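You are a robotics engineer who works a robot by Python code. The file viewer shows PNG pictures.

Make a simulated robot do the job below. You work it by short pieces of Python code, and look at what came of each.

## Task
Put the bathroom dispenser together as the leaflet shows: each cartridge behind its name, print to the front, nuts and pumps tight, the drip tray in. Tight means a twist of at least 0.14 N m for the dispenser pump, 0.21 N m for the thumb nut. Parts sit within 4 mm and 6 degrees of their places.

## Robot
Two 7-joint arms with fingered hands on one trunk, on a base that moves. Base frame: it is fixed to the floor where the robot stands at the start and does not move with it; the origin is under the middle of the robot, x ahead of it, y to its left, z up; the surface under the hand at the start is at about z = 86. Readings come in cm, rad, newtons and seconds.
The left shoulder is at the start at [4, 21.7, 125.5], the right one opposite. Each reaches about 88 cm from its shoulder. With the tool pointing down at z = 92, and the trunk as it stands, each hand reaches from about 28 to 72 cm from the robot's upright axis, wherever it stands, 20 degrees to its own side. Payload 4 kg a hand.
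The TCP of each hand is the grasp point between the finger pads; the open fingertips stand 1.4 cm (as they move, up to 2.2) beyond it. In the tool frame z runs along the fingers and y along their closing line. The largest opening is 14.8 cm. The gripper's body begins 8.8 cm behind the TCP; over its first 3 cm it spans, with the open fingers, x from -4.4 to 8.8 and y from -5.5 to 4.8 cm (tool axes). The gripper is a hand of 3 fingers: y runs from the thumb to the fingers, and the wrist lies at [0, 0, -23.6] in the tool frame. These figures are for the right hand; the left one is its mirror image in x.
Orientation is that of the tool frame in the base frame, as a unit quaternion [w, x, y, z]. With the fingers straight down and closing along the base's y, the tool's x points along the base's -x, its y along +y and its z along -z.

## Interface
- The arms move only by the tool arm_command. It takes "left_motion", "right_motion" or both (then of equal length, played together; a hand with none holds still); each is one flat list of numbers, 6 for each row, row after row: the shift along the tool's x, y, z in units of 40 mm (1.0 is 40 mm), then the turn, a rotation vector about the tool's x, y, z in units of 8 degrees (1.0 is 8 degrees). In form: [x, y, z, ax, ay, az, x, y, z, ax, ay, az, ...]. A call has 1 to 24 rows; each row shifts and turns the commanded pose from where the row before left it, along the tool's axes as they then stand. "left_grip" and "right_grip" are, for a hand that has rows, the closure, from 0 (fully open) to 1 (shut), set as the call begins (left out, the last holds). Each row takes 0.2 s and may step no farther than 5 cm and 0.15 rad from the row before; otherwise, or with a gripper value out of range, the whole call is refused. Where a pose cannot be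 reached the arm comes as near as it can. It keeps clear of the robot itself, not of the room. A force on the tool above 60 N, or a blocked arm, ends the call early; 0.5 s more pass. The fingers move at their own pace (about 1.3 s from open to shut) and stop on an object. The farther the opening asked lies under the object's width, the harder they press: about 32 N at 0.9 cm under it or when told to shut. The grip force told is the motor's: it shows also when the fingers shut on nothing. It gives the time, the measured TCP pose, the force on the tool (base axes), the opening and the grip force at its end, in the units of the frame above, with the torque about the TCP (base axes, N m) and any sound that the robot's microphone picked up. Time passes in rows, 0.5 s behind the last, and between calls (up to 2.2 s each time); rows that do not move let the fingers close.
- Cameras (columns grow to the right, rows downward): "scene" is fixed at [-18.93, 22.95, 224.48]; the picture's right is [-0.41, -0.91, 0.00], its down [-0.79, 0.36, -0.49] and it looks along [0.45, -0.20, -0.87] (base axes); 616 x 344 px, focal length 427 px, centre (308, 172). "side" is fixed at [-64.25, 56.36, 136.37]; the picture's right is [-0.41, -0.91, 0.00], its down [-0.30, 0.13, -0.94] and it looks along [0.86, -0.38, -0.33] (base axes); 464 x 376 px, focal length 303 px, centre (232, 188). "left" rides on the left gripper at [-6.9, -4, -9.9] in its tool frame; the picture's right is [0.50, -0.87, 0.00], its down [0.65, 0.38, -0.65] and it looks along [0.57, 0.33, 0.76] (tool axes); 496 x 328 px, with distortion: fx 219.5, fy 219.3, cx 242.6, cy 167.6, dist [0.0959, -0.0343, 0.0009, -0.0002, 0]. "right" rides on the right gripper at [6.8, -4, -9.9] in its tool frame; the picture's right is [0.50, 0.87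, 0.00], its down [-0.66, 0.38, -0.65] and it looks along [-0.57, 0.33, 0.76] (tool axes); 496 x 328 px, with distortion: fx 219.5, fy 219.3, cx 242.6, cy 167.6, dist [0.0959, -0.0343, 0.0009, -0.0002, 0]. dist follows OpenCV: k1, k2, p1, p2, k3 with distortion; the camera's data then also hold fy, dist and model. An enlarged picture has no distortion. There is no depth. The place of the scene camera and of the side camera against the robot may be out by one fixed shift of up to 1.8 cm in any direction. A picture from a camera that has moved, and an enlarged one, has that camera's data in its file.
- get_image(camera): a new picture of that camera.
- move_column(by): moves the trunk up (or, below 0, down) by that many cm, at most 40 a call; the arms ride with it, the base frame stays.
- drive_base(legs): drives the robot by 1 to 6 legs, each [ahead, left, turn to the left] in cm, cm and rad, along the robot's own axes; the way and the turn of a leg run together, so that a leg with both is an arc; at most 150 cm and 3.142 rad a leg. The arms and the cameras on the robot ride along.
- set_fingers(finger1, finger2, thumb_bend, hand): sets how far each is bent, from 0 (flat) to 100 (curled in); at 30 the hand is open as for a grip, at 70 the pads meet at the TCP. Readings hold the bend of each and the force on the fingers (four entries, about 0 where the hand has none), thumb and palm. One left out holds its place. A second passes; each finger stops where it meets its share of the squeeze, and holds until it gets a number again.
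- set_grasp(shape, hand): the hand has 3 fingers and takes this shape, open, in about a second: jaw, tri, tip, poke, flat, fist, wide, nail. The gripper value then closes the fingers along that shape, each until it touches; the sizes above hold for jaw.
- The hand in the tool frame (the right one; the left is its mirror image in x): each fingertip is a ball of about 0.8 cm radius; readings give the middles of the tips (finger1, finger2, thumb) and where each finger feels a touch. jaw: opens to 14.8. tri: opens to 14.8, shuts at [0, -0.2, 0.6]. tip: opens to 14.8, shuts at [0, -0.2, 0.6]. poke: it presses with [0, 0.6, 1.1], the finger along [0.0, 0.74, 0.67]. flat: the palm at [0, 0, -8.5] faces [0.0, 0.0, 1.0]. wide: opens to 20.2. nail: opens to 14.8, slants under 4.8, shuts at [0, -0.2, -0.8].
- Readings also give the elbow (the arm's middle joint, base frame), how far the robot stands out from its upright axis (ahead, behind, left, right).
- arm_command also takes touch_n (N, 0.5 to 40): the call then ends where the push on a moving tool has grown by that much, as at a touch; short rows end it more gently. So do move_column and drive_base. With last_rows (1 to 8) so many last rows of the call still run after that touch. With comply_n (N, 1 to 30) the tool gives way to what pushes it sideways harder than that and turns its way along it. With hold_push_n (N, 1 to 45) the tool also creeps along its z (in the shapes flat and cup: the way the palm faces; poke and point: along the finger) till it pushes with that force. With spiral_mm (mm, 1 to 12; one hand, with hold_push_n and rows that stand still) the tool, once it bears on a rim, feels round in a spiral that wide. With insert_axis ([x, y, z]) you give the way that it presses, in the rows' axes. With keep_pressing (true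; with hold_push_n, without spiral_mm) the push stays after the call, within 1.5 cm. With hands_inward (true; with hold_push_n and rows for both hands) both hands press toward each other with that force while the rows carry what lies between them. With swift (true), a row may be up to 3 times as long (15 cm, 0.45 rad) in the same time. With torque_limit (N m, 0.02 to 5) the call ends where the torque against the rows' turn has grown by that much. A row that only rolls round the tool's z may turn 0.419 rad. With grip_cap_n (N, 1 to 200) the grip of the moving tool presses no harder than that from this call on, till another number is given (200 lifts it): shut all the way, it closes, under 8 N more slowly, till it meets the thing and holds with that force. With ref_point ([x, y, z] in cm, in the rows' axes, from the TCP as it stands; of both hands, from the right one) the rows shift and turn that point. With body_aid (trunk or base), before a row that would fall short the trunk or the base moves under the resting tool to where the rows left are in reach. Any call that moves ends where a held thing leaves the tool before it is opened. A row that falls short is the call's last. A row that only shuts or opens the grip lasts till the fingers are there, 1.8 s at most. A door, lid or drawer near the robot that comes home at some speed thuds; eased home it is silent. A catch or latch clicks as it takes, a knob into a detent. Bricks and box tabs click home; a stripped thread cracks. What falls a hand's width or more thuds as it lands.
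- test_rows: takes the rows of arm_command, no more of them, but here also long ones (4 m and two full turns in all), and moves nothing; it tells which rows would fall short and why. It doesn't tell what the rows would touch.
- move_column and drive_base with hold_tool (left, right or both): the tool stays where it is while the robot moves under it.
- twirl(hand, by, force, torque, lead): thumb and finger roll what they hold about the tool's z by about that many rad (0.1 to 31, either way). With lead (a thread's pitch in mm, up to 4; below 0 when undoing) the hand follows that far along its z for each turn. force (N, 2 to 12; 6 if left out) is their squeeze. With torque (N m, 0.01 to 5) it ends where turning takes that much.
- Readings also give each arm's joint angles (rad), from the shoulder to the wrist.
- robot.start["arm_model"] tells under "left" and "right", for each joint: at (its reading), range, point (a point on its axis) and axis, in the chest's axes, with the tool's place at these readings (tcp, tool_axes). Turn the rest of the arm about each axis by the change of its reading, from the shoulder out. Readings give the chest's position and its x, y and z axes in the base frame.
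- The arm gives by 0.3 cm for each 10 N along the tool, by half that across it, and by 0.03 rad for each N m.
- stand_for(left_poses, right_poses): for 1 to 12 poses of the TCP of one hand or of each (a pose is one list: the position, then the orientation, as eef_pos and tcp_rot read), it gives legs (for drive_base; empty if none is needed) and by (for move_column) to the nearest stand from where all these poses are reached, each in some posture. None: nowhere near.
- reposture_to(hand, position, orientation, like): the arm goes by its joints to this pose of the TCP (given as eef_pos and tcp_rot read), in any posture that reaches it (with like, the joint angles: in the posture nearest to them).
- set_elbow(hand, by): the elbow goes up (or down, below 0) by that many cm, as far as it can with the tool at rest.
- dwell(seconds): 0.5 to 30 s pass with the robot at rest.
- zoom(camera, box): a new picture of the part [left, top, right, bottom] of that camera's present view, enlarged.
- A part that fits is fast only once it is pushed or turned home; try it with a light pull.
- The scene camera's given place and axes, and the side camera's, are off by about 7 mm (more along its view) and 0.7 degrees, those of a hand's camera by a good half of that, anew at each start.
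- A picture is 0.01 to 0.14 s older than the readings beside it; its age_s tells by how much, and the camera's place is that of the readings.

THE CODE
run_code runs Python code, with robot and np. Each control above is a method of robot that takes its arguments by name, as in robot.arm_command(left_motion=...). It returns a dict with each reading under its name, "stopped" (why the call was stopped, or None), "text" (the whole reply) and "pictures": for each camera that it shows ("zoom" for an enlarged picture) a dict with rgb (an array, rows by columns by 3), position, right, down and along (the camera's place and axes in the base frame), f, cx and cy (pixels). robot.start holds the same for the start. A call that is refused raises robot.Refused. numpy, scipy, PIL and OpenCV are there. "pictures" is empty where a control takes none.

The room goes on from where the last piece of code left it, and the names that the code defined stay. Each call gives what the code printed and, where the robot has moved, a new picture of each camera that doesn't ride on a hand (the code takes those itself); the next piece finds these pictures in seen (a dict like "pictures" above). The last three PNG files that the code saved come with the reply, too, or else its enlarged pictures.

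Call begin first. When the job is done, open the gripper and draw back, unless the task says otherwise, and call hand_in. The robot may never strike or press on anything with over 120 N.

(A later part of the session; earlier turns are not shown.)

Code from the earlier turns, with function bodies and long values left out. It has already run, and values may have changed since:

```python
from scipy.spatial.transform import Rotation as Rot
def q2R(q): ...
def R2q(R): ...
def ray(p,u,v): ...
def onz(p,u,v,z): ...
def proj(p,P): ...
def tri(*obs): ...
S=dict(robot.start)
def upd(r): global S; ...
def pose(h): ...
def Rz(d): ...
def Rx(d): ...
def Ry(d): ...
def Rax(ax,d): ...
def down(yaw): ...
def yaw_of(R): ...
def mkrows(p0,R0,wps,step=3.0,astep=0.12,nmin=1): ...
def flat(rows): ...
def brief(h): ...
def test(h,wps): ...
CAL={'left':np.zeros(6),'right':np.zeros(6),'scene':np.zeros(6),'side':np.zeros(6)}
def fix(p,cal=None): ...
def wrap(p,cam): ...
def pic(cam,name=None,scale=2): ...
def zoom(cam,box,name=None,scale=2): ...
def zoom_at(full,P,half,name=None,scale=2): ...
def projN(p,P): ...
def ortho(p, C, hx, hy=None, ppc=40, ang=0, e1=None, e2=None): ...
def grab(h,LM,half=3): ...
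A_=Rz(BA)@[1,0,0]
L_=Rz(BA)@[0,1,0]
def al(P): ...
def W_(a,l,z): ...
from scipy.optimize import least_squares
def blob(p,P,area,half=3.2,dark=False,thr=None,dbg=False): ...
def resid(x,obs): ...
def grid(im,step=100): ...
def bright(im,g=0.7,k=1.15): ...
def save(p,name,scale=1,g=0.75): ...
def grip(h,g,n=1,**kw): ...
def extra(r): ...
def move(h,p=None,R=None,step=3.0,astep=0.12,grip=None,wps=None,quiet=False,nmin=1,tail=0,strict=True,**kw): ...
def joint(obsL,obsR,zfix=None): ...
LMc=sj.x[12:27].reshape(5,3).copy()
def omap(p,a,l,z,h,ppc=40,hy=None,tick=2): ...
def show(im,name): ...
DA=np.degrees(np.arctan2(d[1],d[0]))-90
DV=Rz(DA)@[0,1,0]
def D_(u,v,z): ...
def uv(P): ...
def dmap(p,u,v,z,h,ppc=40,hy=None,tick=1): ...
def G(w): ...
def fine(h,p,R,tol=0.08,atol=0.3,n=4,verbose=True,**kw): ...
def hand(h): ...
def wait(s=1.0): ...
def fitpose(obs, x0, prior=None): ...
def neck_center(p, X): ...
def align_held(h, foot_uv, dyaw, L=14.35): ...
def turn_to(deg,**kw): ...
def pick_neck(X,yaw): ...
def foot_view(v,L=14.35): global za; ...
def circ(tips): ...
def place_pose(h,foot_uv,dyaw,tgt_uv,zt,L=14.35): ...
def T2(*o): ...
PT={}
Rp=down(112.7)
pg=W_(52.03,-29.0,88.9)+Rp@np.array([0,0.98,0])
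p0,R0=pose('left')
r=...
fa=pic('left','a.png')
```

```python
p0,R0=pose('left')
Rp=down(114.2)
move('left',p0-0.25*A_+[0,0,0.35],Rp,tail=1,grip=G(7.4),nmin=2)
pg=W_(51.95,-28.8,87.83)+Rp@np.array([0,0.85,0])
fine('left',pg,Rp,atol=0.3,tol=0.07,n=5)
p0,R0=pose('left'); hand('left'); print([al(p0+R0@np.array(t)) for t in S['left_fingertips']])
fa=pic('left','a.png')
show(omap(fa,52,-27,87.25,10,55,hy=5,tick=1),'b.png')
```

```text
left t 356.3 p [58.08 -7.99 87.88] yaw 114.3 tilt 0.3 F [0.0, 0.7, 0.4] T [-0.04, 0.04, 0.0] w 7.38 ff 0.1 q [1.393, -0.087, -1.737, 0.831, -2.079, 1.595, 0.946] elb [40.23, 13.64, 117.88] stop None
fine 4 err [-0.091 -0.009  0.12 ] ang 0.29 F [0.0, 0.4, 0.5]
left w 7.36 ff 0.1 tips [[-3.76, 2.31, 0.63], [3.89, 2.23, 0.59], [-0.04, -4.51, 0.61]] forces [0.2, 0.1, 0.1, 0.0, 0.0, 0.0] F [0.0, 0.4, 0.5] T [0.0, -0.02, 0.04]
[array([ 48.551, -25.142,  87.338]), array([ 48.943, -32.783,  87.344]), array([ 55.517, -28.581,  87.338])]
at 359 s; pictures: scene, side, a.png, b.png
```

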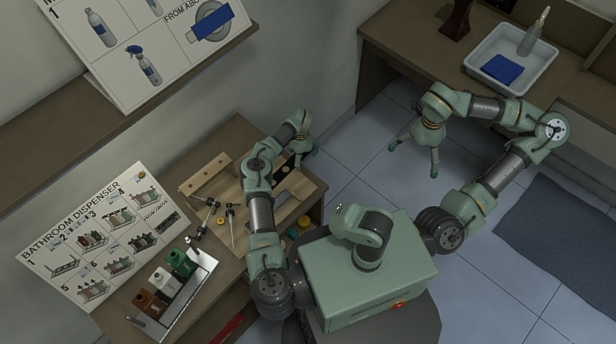

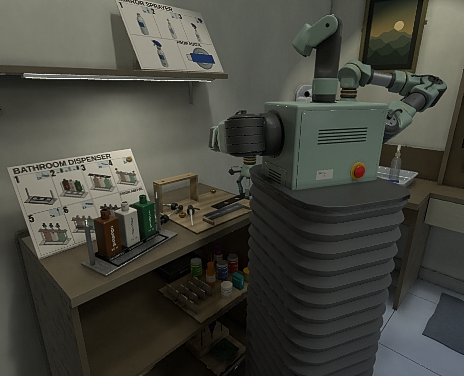

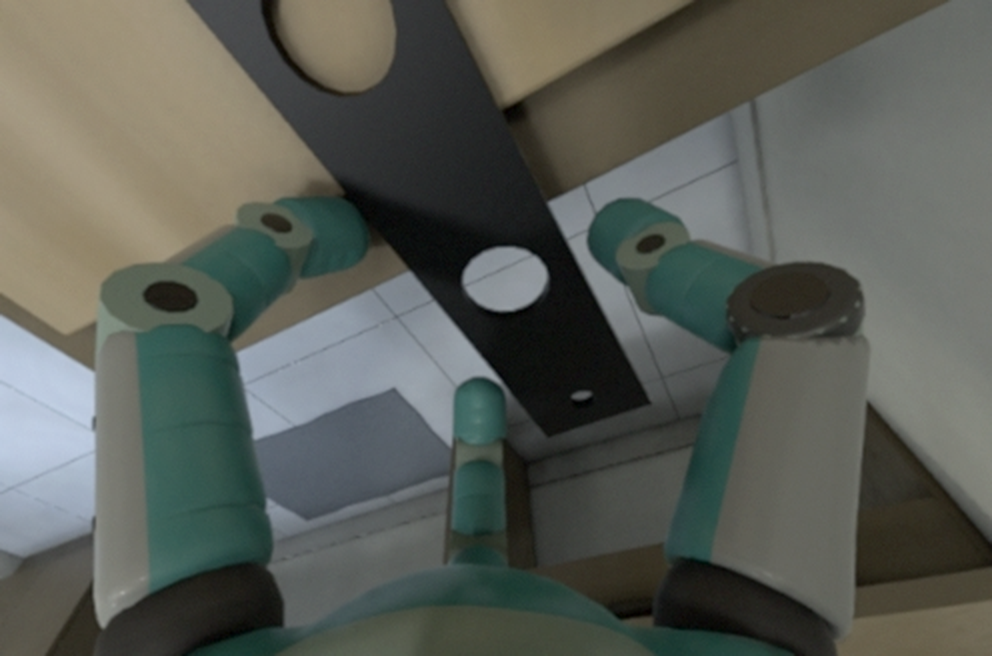

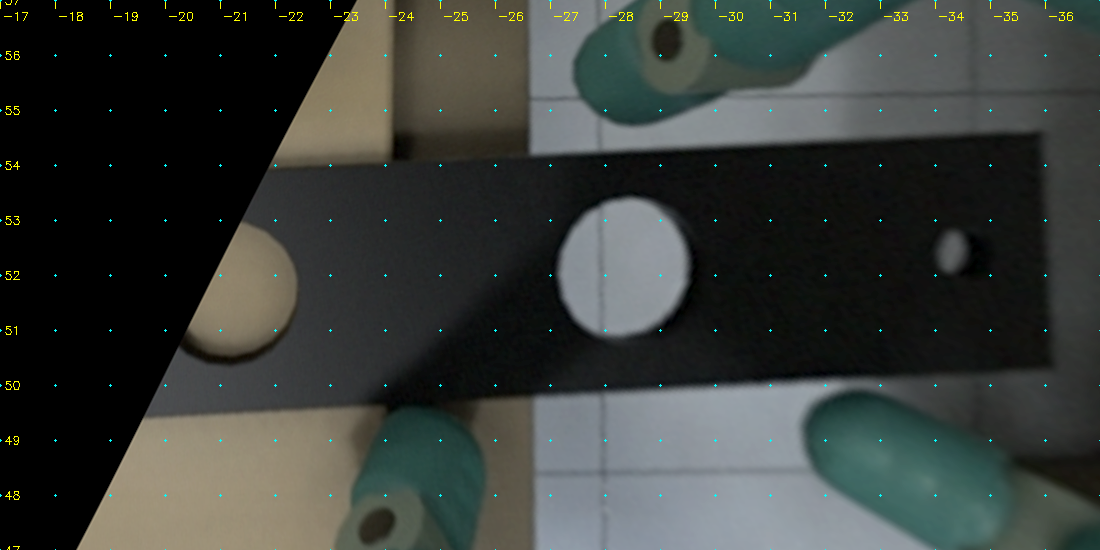

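```python
p0,R0=pose('left')
move('left',p0+0.12*A_+[0,0,-0.08],R0,tail=2)
p0,R0=pose('left'); print([al(p0+R0@np.array(t)) for t in S['left_fingertips']])
for b in (54,56,58):
    r=upd(robot.set_fingers(hand='left',thumb_bend=b)); print(b,extra(r),S['left_bend']); hand('left'); print(S.get('left_touch'))
    if S['left_finger forces'][4]>8 or S['left_fingertips'][2][1]>-2.7: break
wait(1); hand('left')
fa=pic('left','a.png')
zoom('side',[185,170,265,230],'c.png')
```

```text
left t 359.9 p [58.28 -7.57 87.76] yaw 114.5 tilt 0.3 F [0.4, -1.2, 0.4] T [0.02, 0.02, 0.06] w 7.36 ff 0.0 q [1.396, -0.08, -1.738, 0.827, -2.075, 1.6, 0.934] elb [40.73, 13.55, 118.25] stop None
[array([ 48.73 , -25.192,  87.148]), array([ 49.143, -32.831,  87.146]), array([ 55.705, -28.611,  87.156])]
54 [] [50.0, 50.0, 54.0]
left w 5.71 ff 0.4 tips [[-3.76, 2.31, 0.63], [3.89, 2.23, 0.59], [-0.01, -3.81, 0.56]] forces [1.3, 0.0, 0.0, 0.0, 0.1, 0.0] F [0.3, -0.2, 1.9] T [0.0, 0.02, 0.02]
[[-4.63, 2.19, 0.99], None, None]
56 [] [50.0, 50.0, 56.0]
left w 5.31 ff 3.8 tips [[-3.76, 2.31, 0.63], [3.92, 2.47, 0.58], [0.0, -3.26, 0.61]] forces [3.0, 1.6, 0.0, 0.0, 3.0, 0.1] F [1.5, -0.3, 1.7] T [0.03, 0.07, -0.04]
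[[-4.29, 1.99, 0.82], [3.99, 1.81, 0.62], [0.0, -2.67, 0.61]]
58 [] [50.0, 49.0, 57.0]
left w 5.25 ff 5.1 tips [[-3.8, 2.4, 0.55], [3.91, 2.5, 0.51], [-0.09, -3.18, 0.56]] forces [3.4, 2.4, 0.1, 0.0, 4.6, 0.1] F [1.2, 0.2, 1.0] T [0.01, 0.06, 0.0]
[[-4.2, 2.0, 0.73], [3.9, 1.92, 0.56], [0.05, -2.59, 0.68]]
left w 5.26 ff 4.7 tips [[-3.8, 2.4, 0.55], [3.91, 2.5, 0.51], [-0.09, -3.18, 0.56]] forces [2.4, 2.4, 0.0, 0.0, 4.7, 0.0] F [1.3, -0.2, 0.3] T [-0.03, 0.03, -0.03]
at 364 s; pictures: scene, side, a.png, c.png
```

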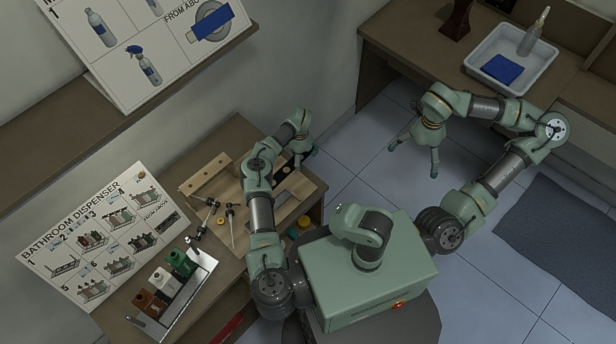

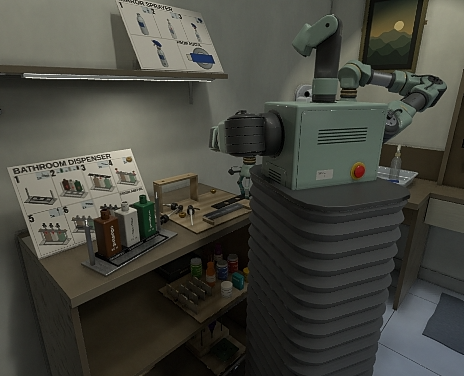

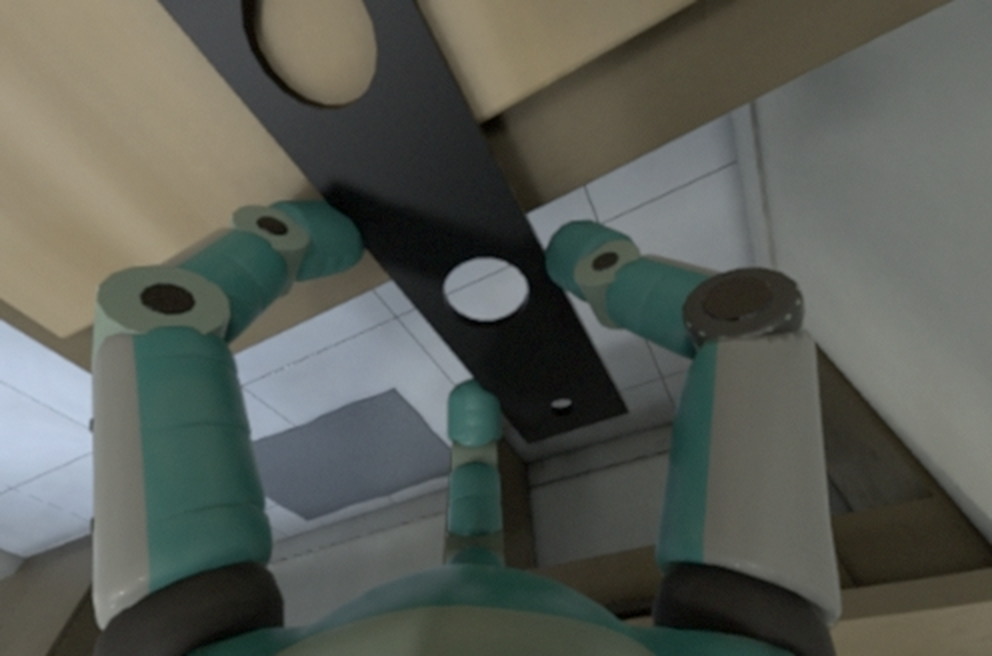

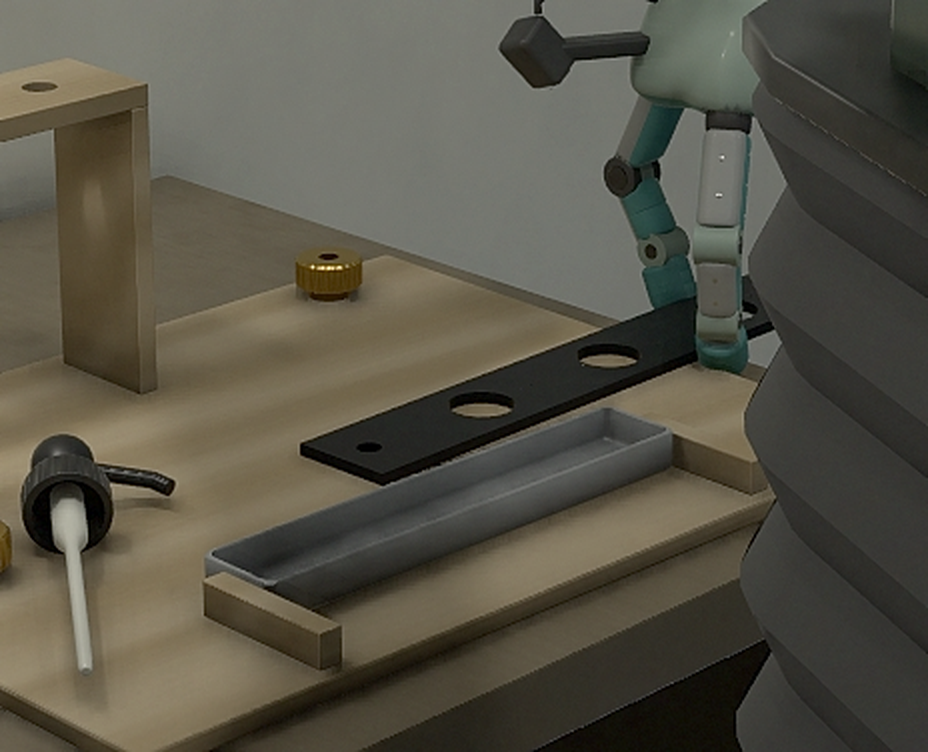

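```python
for b in (60,62,64,67):
    r=upd(robot.set_fingers(hand='left',thumb_bend=b)); print(b,extra(r),S['left_bend']); hand('left'); print(S.get('left_touch'))
    t=S['left_fingertips'][2]
    if S['left_finger forces'][4]>15 or t[1]>-2.6 or abs(t[2]-0.6)>0.3: break
wait(1); hand('left')
fa=pic('left','a.png')
zoom('side',[185,170,265,230],'c.png')
```

```text
60 [] [48.0, 48.0, 61.0]
left w 5.15 ff 12.9 tips [[-3.75, 2.88, 0.65], [3.96, 3.04, 0.64], [0.04, -2.52, 0.61]] forces [6.5, 6.4, 0.0, 0.0, 12.9, 0.0] F [2.1, -0.6, 2.0] T [0.01, 0.07, -0.06]
[[-3.91, 2.5, 0.55], [3.87, 2.51, 0.6], [0.0, -2.06, 0.5]]
left w 5.15 ff 12.7 tips [[-3.94, 2.91, 0.57], [3.96, 3.04, 0.64], [0.04, -2.52, 0.61]] forces [6.4, 6.4, 0.0, 0.0, 13.0, 0.0] F [0.3, -0.4, 0.5] T [0.0, 0.03, -0.06]
at 366 s; pictures: scene, side, a.png, c.png
```

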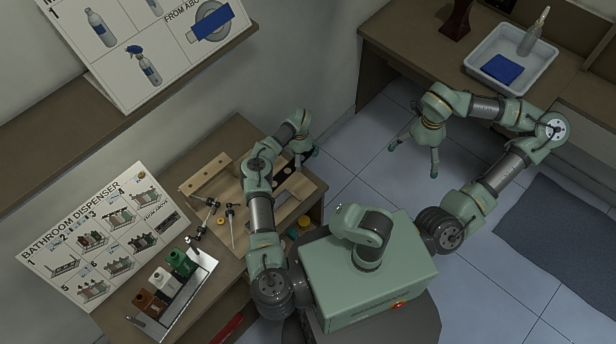

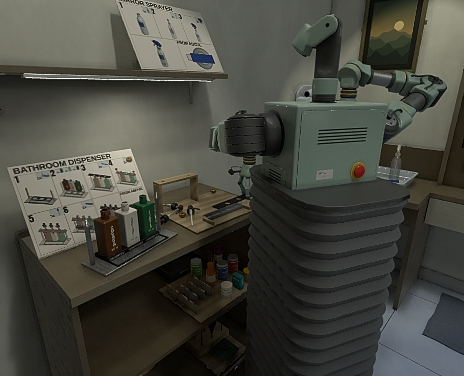

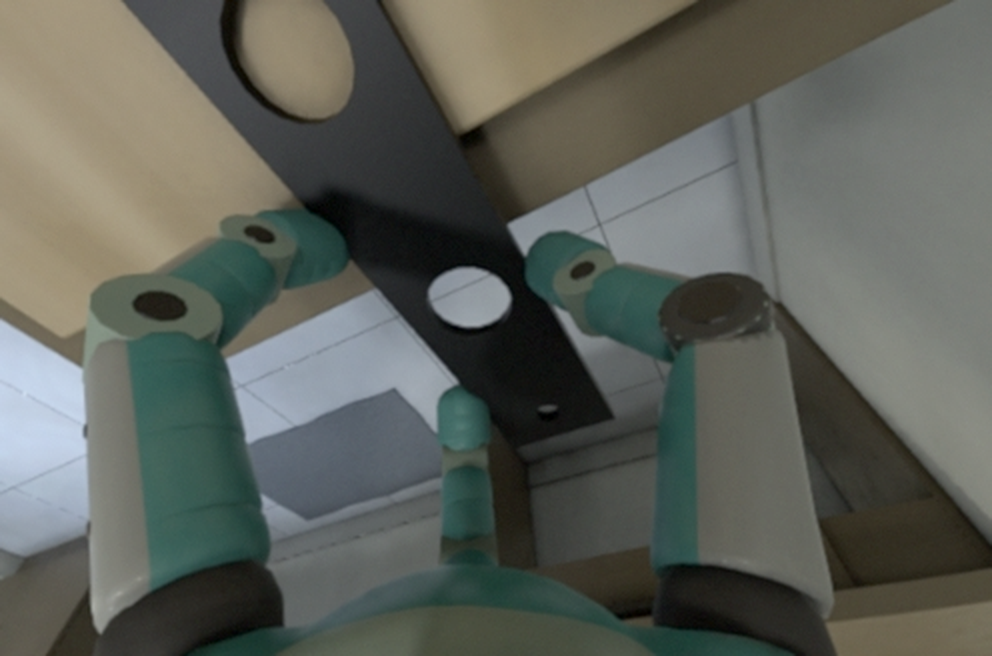

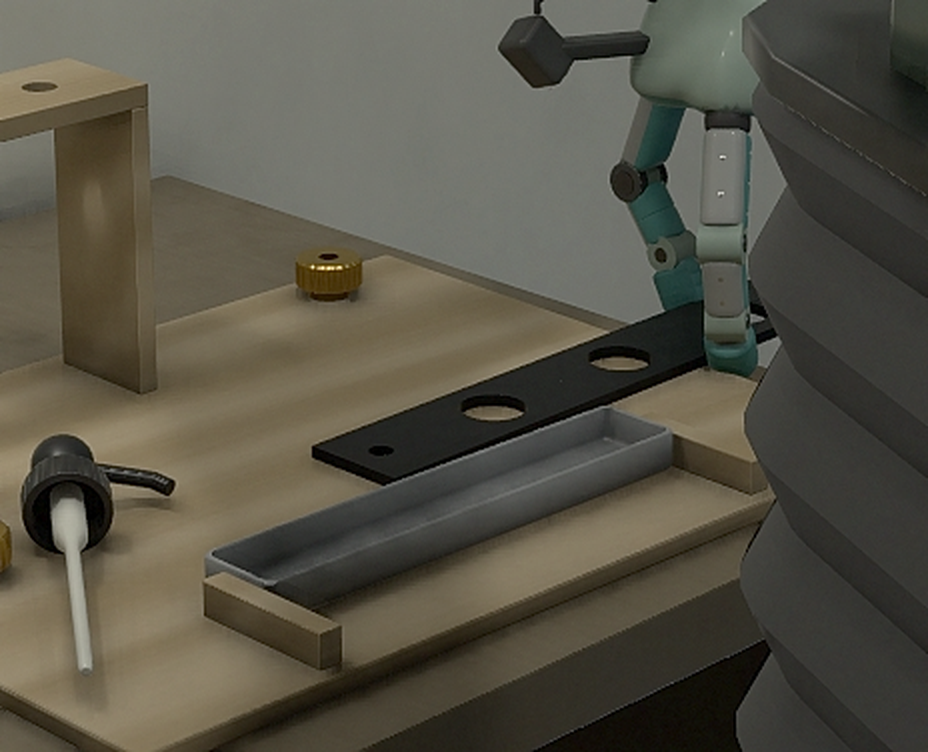

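```python
p0,R0=pose('left')
move('left',p0+[0,0,1.5],R0,step=0.3,tail=1); hand('left'); print(S.get('left_touch'))
zoom('side',[185,170,265,230],'b.png')
if S['left_finger forces'][4]>8:
    move('left',p0+[0,0,2]+7*L_+1*A_,R0,step=0.8,tail=1); wait(3); hand('left'); print(S.get('left_touch'),S['left_mean force'])
fa=pic('left','a.png')
zoom('side',[165,170,245,230],'c.png')
```

```text
left t 367.3 p [58.32 -7.52 89.15] yaw 114.4 tilt 0.0 F [0.1, 0.1, -2.8] T [-0.09, -0.02, 0.0] w 5.19 ff 12.1 q [1.421, -0.068, -1.735, 0.862, -2.07, 1.616, 0.944] elb [40.78, 14.27, 119.32] stop None
left w 5.19 ff 12.1 tips [[-3.9, 3.06, 0.61], [3.96, 3.04, 0.64], [0.04, -2.52, 0.61]] forces [5.8, 6.3, 0.0, 0.0, 12.3, 0.0] F [0.1, 0.1, -2.8] T [-0.09, -0.02, 0.0]
[[-3.89, 2.39, 0.64], [3.84, 2.47, 0.57], [0.06, -1.84, 0.61]]
left t 369.5 p [56.61 -0.64 89.78] yaw 114.1 tilt 0.4 F [0.2, -0.1, -1.7] T [-0.09, -0.05, 0.03] w 5.25 ff 12.3 q [1.447, 0.166, -1.742, 1.204, -2.096, 1.609, 1.049] elb [41.59, 22.34, 119.8] stop None
left w 5.25 ff 12.4 tips [[-3.9, 3.06, 0.61], [3.96, 3.04, 0.64], [0.04, -2.52, 0.61]] forces [5.7, 6.3, 0.0, 0.0, 12.2, 0.0] F [-0.6, -0.8, -2.3] T [-0.1, -0.08, -0.02]
[[-3.93, 2.43, 0.57], [3.86, 2.44, 0.54], [0.09, -1.86, 0.64]] [0.02, 0.11, -1.44]
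at 372 s; pictures: scene, side, b.png, a.png, c.png
```

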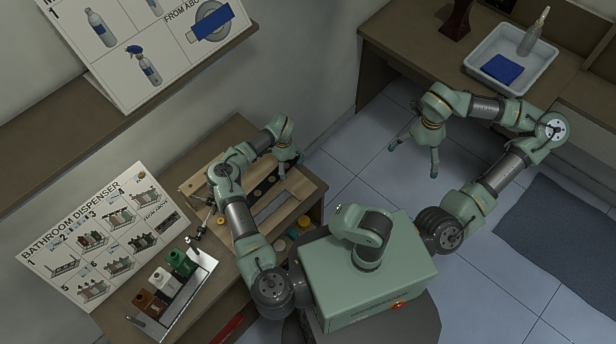

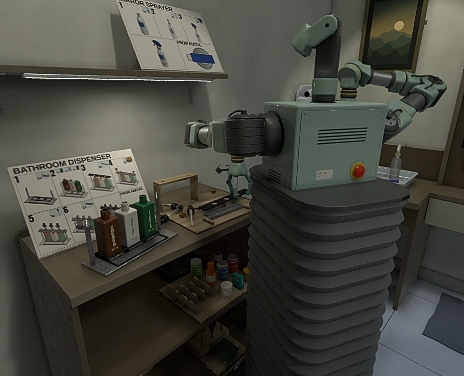

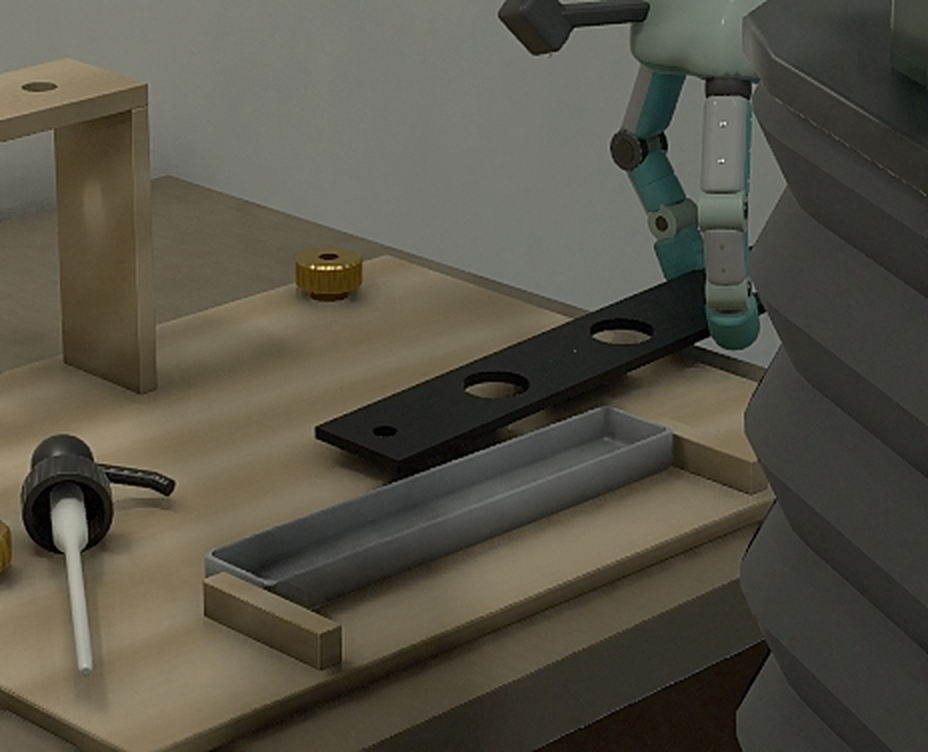

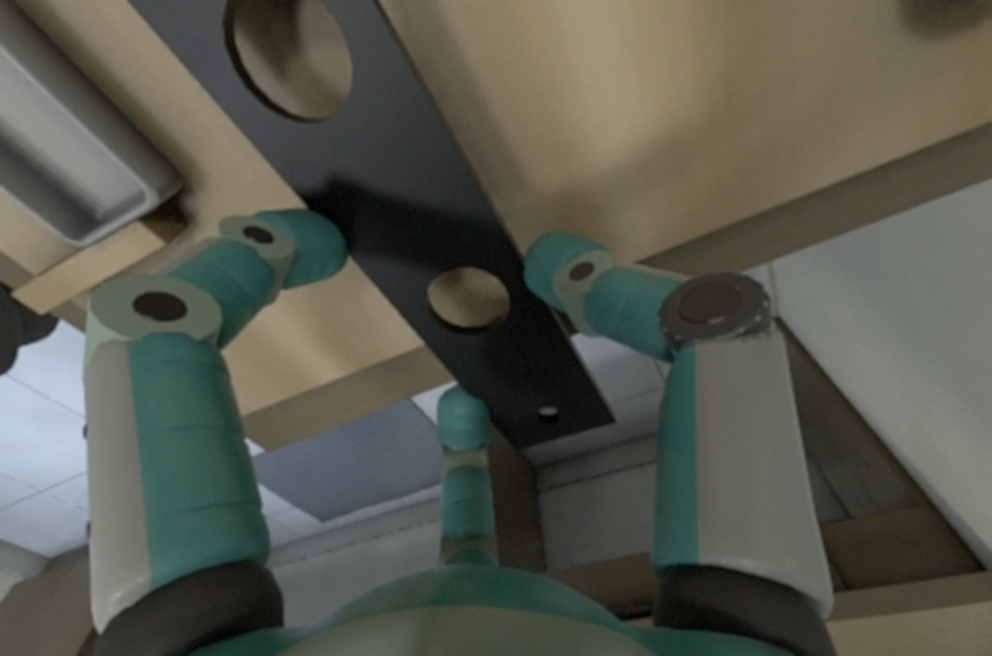

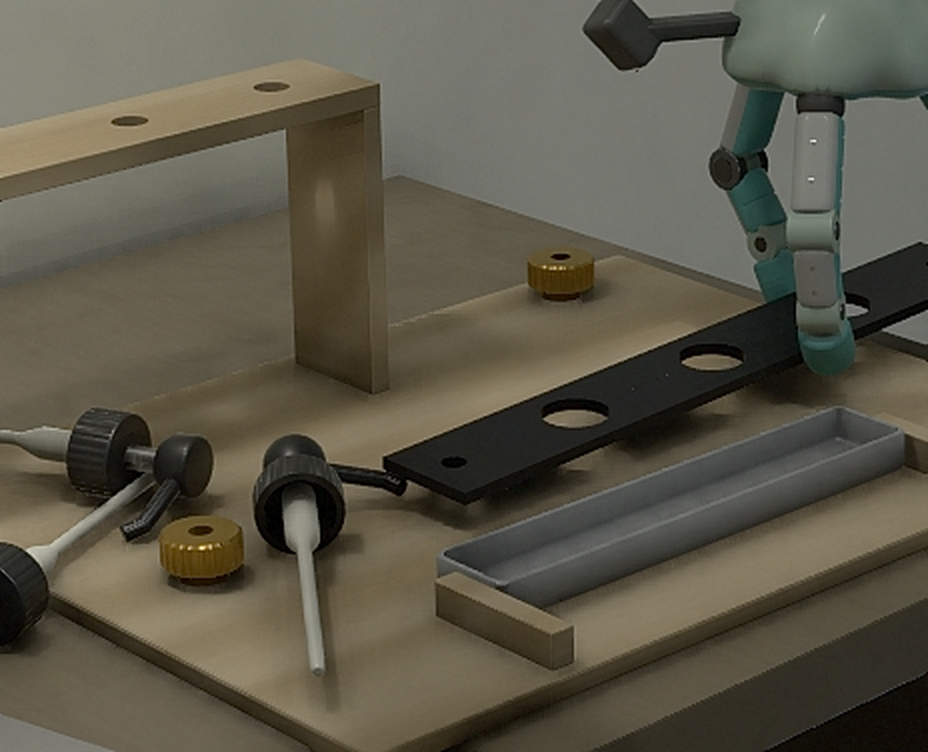

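```python
p0,R0=pose('left')
move('left',W_(49,-21,107),R0,step=1.5); hand('left')
move('left',W_(48,-6,107),R0,step=1.5); hand('left')
turn_to(30,hold_tool='left'); hand('left')
Rq=down(DA+90)
move('left',D_(0,-7.75,107),Rq,step=1.5,astep=0.05,tail=2); hand('left')
move('left',D_(0,-7.75,105),Rq,step=1.0,tail=2)
fa=pic('left','a.png')
zs=zoom('side',[70,180,170,265],'c.png')
```

```text
left t 375.5 p [ 53.31  -0.99 107.02] yaw 113.9 tilt 0.4 F [-0.8, 0.6, -1.4] T [-0.12, -0.07, 0.0] w 5.03 ff 11.0 q [1.758, 0.223, -1.679, 1.422, -1.969, 1.859, 1.07] elb [41.19, 24.57, 131.77] stop None
left w 5.03 ff 11.0 tips [[-3.98, 2.92, 0.58], [3.91, 3.14, 0.55], [0.07, -2.3, 0.5]] forces [4.9, 6.0, 0.0, 0.1, 10.7, 0.0] F [-0.8, 0.6, -1.4] T [-0.12, -0.07, 0.0]
left t 378.5 p [ 46.76  12.28 107.08] yaw 114.0 tilt 0.4 F [0.3, -0.1, -1.7] T [-0.1, -0.07, 0.0] w 5.06 ff 10.9 q [1.768, 0.632, -1.648, 1.918, -2.011, 1.888, 1.148] elb [36.8, 38.96, 130.91] stop None
left w 5.06 ff 10.9 tips [[-3.98, 2.92, 0.58], [3.91, 3.14, 0.55], [0.07, -2.3, 0.5]] forces [5.1, 5.9, 0.0, 0.0, 10.6, 0.0] F [0.3, -0.1, -1.7] T [-0.1, -0.07, 0.0]
[] None [-0.23, 0.13, 0.514]
left w 5.06 ff 10.3 tips [[-3.98, 2.92, 0.58], [3.91, 3.14, 0.55], [0.07, -2.3, 0.5]] forces [5.1, 5.8, 0.1, 0.1, 10.7, 0.1] F [0.3, 0.3, -1.4] T [-0.12, -0.04, 0.03]
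left t 389.0 p [ 35.12  44.09 107.19] yaw 124.1 tilt 0.0 F [-0.3, -0.4, -2.0] T [-0.09, -0.09, -0.03] w 5.06 ff 10.4 q [1.838, 0.675, -1.791, 1.669, -1.937, 1.812, 0.471] elb [8.28, 53.18, 132.12] stop None
left w 5.06 ff 10.4 tips [[-3.95, 2.97, 0.51], [3.91, 3.14, 0.55], [0.07, -2.3, 0.5]] forces [5.0, 5.7, 0.0, 0.1, 10.6, 0.0] F [-0.3, -0.4, -2.0] T [-0.09, -0.09, -0.03]
left t 390.2 p [ 34.96  43.96 104.99] yaw 124.5 tilt 0.3 F [0.5, 0.9, 0.0] T [0.08, 0.04, -0.04] w 5.06 ff 10.7 q [1.798, 0.679, -1.794, 1.689, -1.963, 1.777, 0.515] elb [8.27, 53.43, 130.8] stop None
at 390 s; pictures: scene, side, a.png, c.png
```

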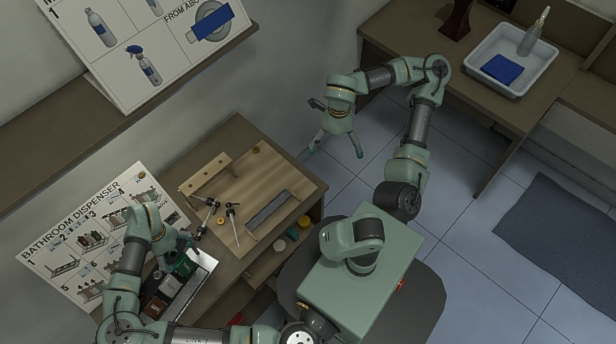

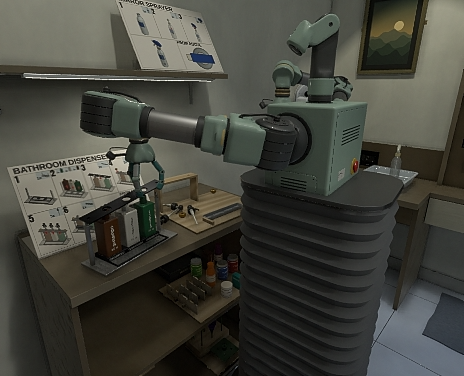

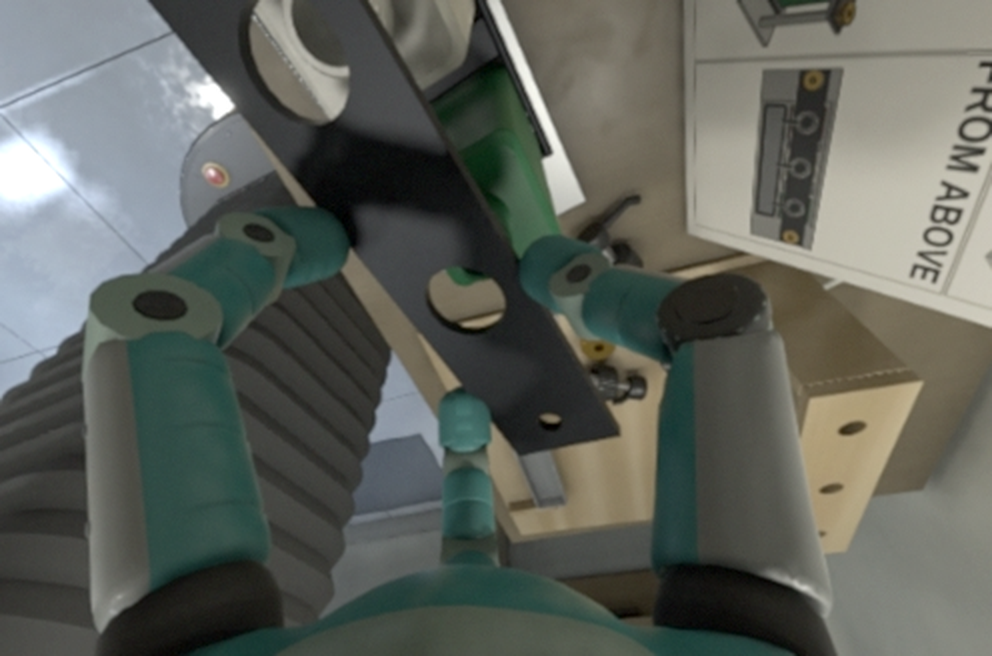

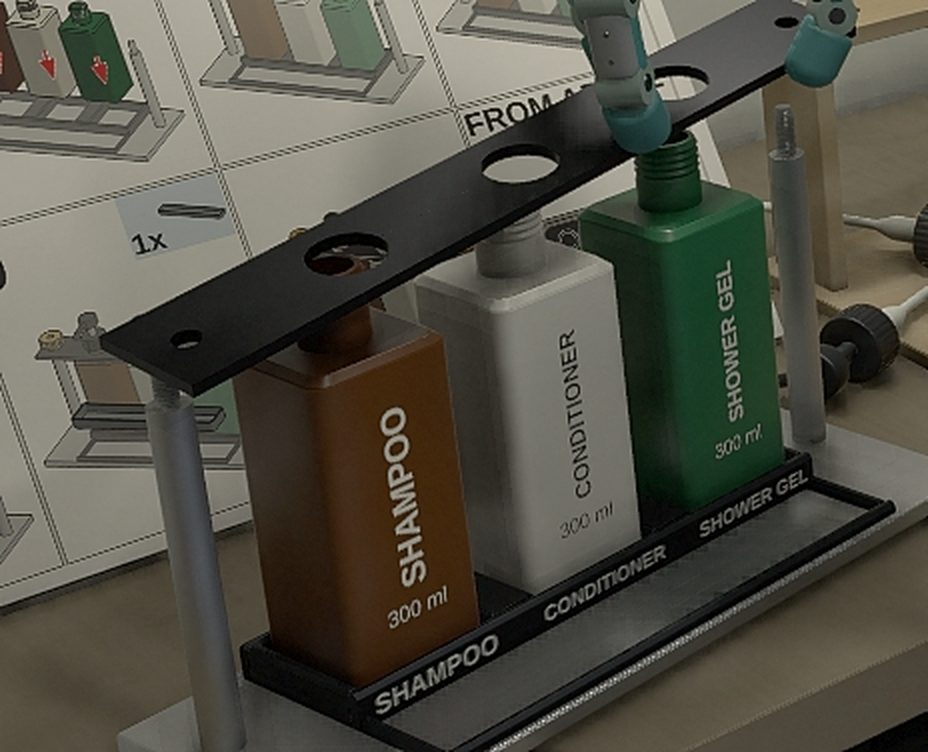

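```python
hand('left'); print(S.get('left_touch'))
sA=zoom('side',[70,190,170,280]); sB=zoom('side',[145,155,255,240])
top=np.array([0,0,0.2])
so=[(sA,D_(0.0,7.45,101.88),335,168),(sA,D_(0.05,0.0,101.88),504,104),(sA,D_(0.05,-7.48,101.88),653,48),(sA,D_(0.05,13.47,101.5),177,245),(sA,D_(0.05,-13.47,101.5),765,18),
 (sB,LMc[3],497,476),(sB,LMc[2],603,437),(sB,LMc[1],707,401),(sB,LMc[4],400,508),(sB,PT['nut1'],315,509),(sB,W_(59.45,-10.1,101.85),527,136),(sB,W_(59.68,-19.17,101.85),648,104),(sB,W_(65.0,-3.32,99.25),365,187),(sB,W_(65.0,9.7,99.25),152,238)]
def camfit(so):
    def res(x):
        o=[]
        for p,X,u,v in so:
            q=fix(p,x); o+=list((proj(q,X)-[u/2,v/2])/p['f']*((X-q['position'])@q['along'])/0.06)
        return np.r_[o,x[:3]/1.5,x[3:]/0.02]
    s=least_squares(res,np.zeros(6),loss='soft_l1'); print(s.x[:3],np.degrees(s.x[3:]),(s.fun[:-6]*0.06).reshape(-1,2).T); return s.x
CAL['side']=camfit(so)
zs=fix(zs)
l1=zoom('left',[90,0,330,235],'a.png')
zs2=zoom('side',[75,195,125,240],'b.png')
```

```text
left w 5.06 ff 10.7 tips [[-3.95, 2.97, 0.51], [3.91, 3.14, 0.55], [0.07, -2.3, 0.5]] forces [4.7, 6.2, 0.0, 0.1, 10.8, 0.1] F [0.5, 0.9, 0.0] T [0.08, 0.04, -0.04]
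[[-4.21, 2.68, 1.59], [3.99, 2.47, 0.47], [0.0, -1.75, 0.61]]
[ 1.695 -1.077 -0.622] [ 0.183 -0.501 -0.295] [[-0.032 -0.013  0.075  0.097 -0.024 -0.021  0.14  -0.006  0.011 -0.099  0.023  0.039 -0.141 -0.024]
 [ 0.104  0.063  0.001 -0.17  -0.128 -0.024  0.015  0.06   0.044 -0.119 -0.048 -0.021  0.002  0.098]]
at 390 s; pictures: a.png, b.png
```

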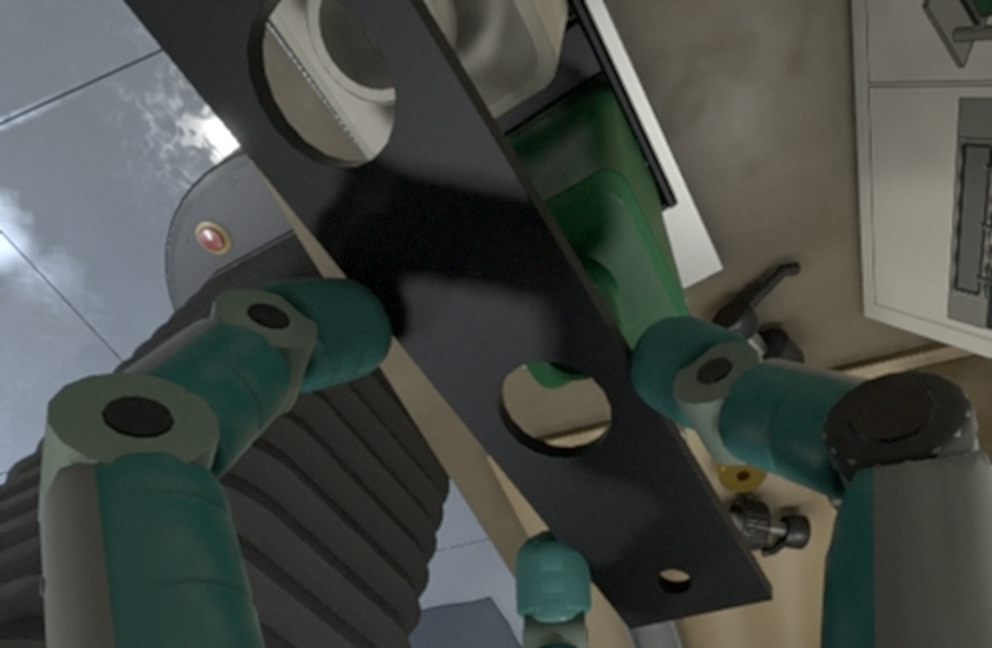

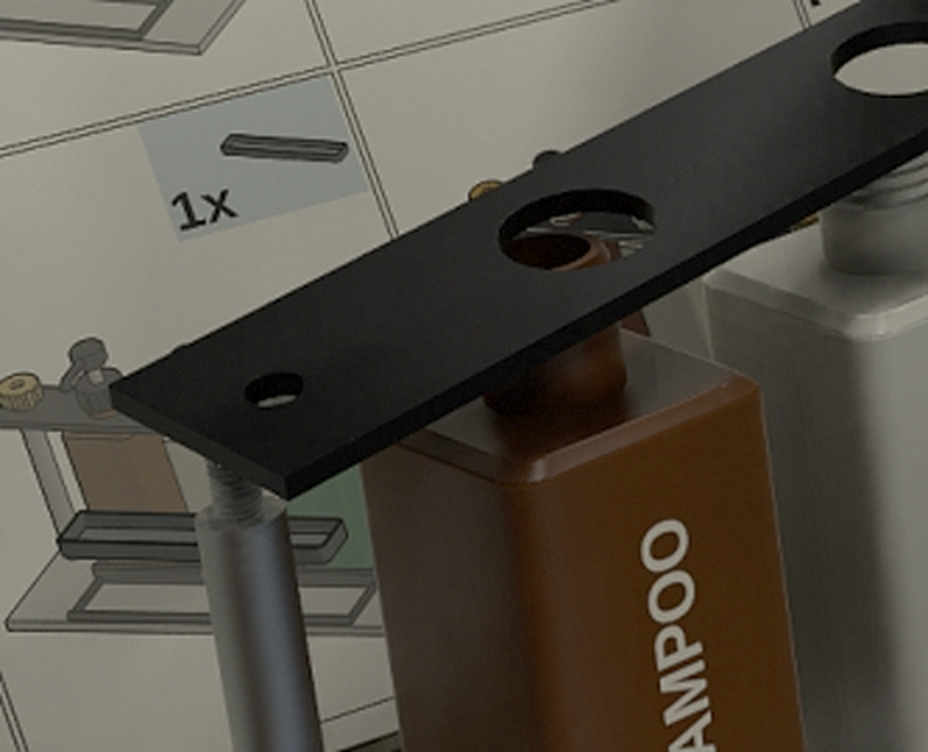

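```python
T=0.2
ob=[(l1,(0,-7.4,T),555/2,410/2),(l1,(0,-13.5,T),675/2,581/2),(l1,(-2.15,-15,T),633/2,626/2),(l1,(2.15,-15,T),764/2,600/2),
 (zs2,(0,13.5,T),274/2,389/2),(zs2,(0,7.4,T),577/2,229/2),(zs2,(2.15,15,T),110/2,384/2),(zs2,(-2.15,15,T),286/2,477/2),(zs,(0,0,T),520/2,164/2),(zs,(0,-13.5,T),787/2,22/2)]
pP,RP,e=fitpose(ob,np.r_[D_(0,0,103.3),0,0,np.radians(DA)])
print(uv(pP),np.degrees(Rot.from_matrix(Rz(-DA)@RP).as_rotvec()),e)
for s in(13.5,7.4,0,-7.4,-13.5): print(s,uv(pP+RP@[0,s,-0.2]))
print(uv(pose('left')[0]))
```

```text
[ -0.652  -0.204 103.162] [-6.481 -9.903  1.666] [-0.029  0.03  -0.052  0.012 -0.081  0.029  0.181  0.035  0.034 -0.015 -0.     0.026  0.058 -0.023 -0.065  0.007 -0.026  0.016 -0.032  0.105]
13.5 [ -0.876  13.182 101.416]
7.4 [ -0.759   7.123 102.116]
0 [ -0.618  -0.226 102.966]
-7.4 [ -0.476  -7.576 103.816]
-13.5 [ -0.359 -13.635 104.516]
[ -0.069  -7.771 104.99 ]
at 390 s; pictures: none, as the robot has not moved
```

```python
def carry_to(h,pO,RO,pT,RT):
    p0,R0=pose(h); Q=RT@RO.T; return pT+Q@(p0-pO),Q@R0
ph,Rh=carry_to('left',pP,RP,D_(-0.55,-0.1,102.15),Rz(DA))
print(uv(ph))
r=move('left',ph,Rh,step=0.4,astep=0.025,tail=2,touch_n=6)
hand('left'); print(S.get('left_touch'))
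l1=zoom('left',[90,0,330,235],'a.png')
zs2=zoom('side',[75,195,125,240],'b.png')
zs=zoom('side',[115,180,170,225],'c.png')
```

```text
[  0.043  -7.836 103.007]
left t 392.6 p [ 34.97  43.99 103.04] yaw 122.7 tilt 11.7 F [1.2, -0.8, 0.9] T [0.07, -0.02, 0.03] w 5.07 ff 11.3 q [1.789, 0.541, -1.895, 1.478, -1.906, 1.906, 0.319] elb [12.87, 50.9, 131.09] stop None
left w 5.07 ff 11.3 tips [[-3.95, 2.97, 0.51], [3.91, 3.14, 0.55], [0.07, -2.3, 0.5]] forces [5.4, 6.2, 0.0, 0.1, 11.6, 0.0] F [1.2, -0.8, 0.9] T [0.07, -0.02, 0.03]
[[-4.14, 2.65, 1.51], [4.0, 2.5, 0.53], [0.0, -1.79, 0.6]]
at 393 s; pictures: scene, side, a.png, b.png, c.png
```

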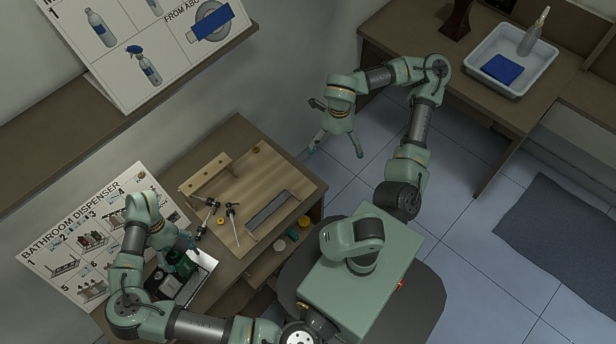

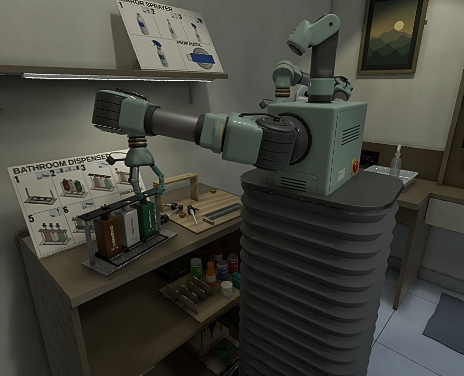

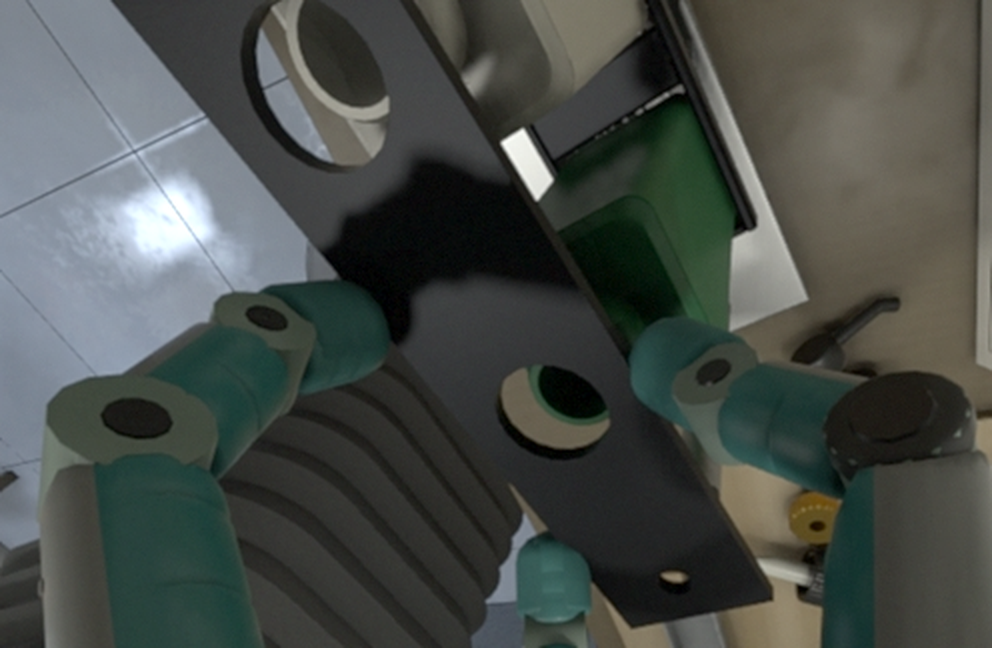

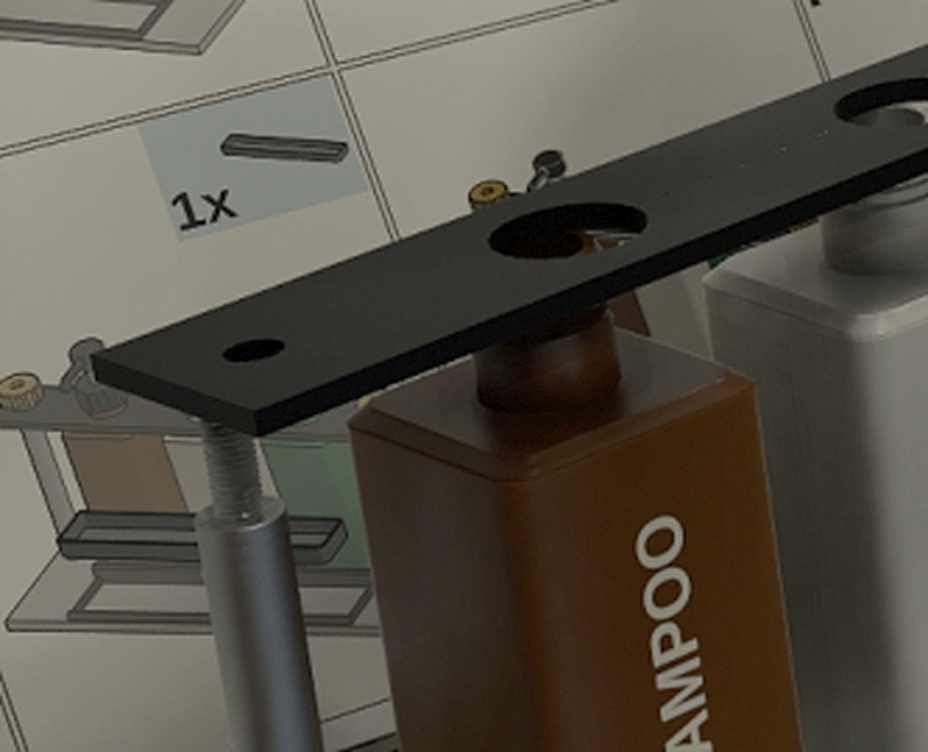

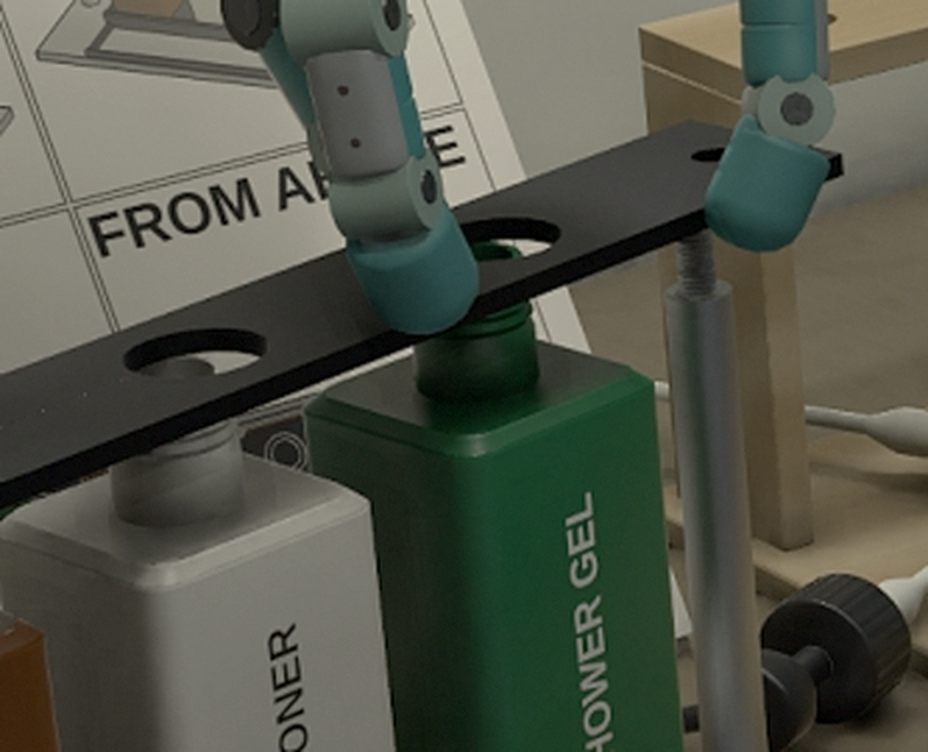

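```python
ob=[(l1,(0,-7.4,T),554/2,413/2),(l1,(0,-13.5,T),675/2,581/2),(l1,(-2.15,-15,T),634/2,627/2),(l1,(2.15,-15,T),766/2,600/2),
 (zs2,(0,13.5,T),254/2,350/2),(zs2,(0,7.4,T),568/2,231/2),(zs2,(2.15,15,T),93/2,354/2),(zs2,(-2.15,15,T),255/2,412/2),(zs,(0,0,T),195/2,351/2),(zs,(2.15,-15,T),693/2,121/2),(zs,(-2.15,-15,T),843/2,155/2)]
pP,RP,e=fitpose(ob,np.r_[D_(0,0,102.3),0,0,np.radians(DA)])
print(uv(pP),np.degrees(Rot.from_matrix(Rz(-DA)@RP).as_rotvec()),e)
for s in(13.5,7.4,0,-7.4,-13.5): print(s,uv(pP+RP@[0,s,-0.2]))
def online(p,u,v,P0,d):
    o,r=ray(p,u,v); A=np.column_stack([d,-r]); t=np.linalg.lstsq(A,o-P0,rcond=None)[0]; return P0+t[0]*d
def onplane(p,u,v,P0,n):
    o,r=ray(p,u,v); return o+r*((P0-o)@n)/(r@n)
print('stud L',uv(onplane(zs2,231/2,440/2,D_(0,13.47,0),DV)),'stud R',uv(onplane(zs,696/2,250/2,D_(0,-13.47,0),DV)))
show(np.vstack([dmap(l1,0,-6,101.88,10,55,hy=3),dmap(l1,0,-6,pP[2]+0.2,10,55,hy=3)]),'a.png')
```

```text
[ -0.551  -0.226 102.203] [0.163 0.026 0.2  ] [-0.006  0.064 -0.043  0.05  -0.084  0.029  0.123  0.05   0.021  0.001  0.006  0.017  0.051 -0.021 -0.061 -0.026  0.002  0.084 -0.022  0.049 -0.092  0.07 ]
13.5 [ -0.598  13.274 102.041]
7.4 [ -0.577   7.174 102.024]
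0 [ -0.551  -0.226 102.003]
-7.4 [ -0.525  -7.625 101.982]
-13.5 [ -0.504 -13.725 101.965]
stud L [  0.239  13.47  100.644] stud R [ -0.031 -13.47  100.323]
at 393 s; pictures: a.png
```

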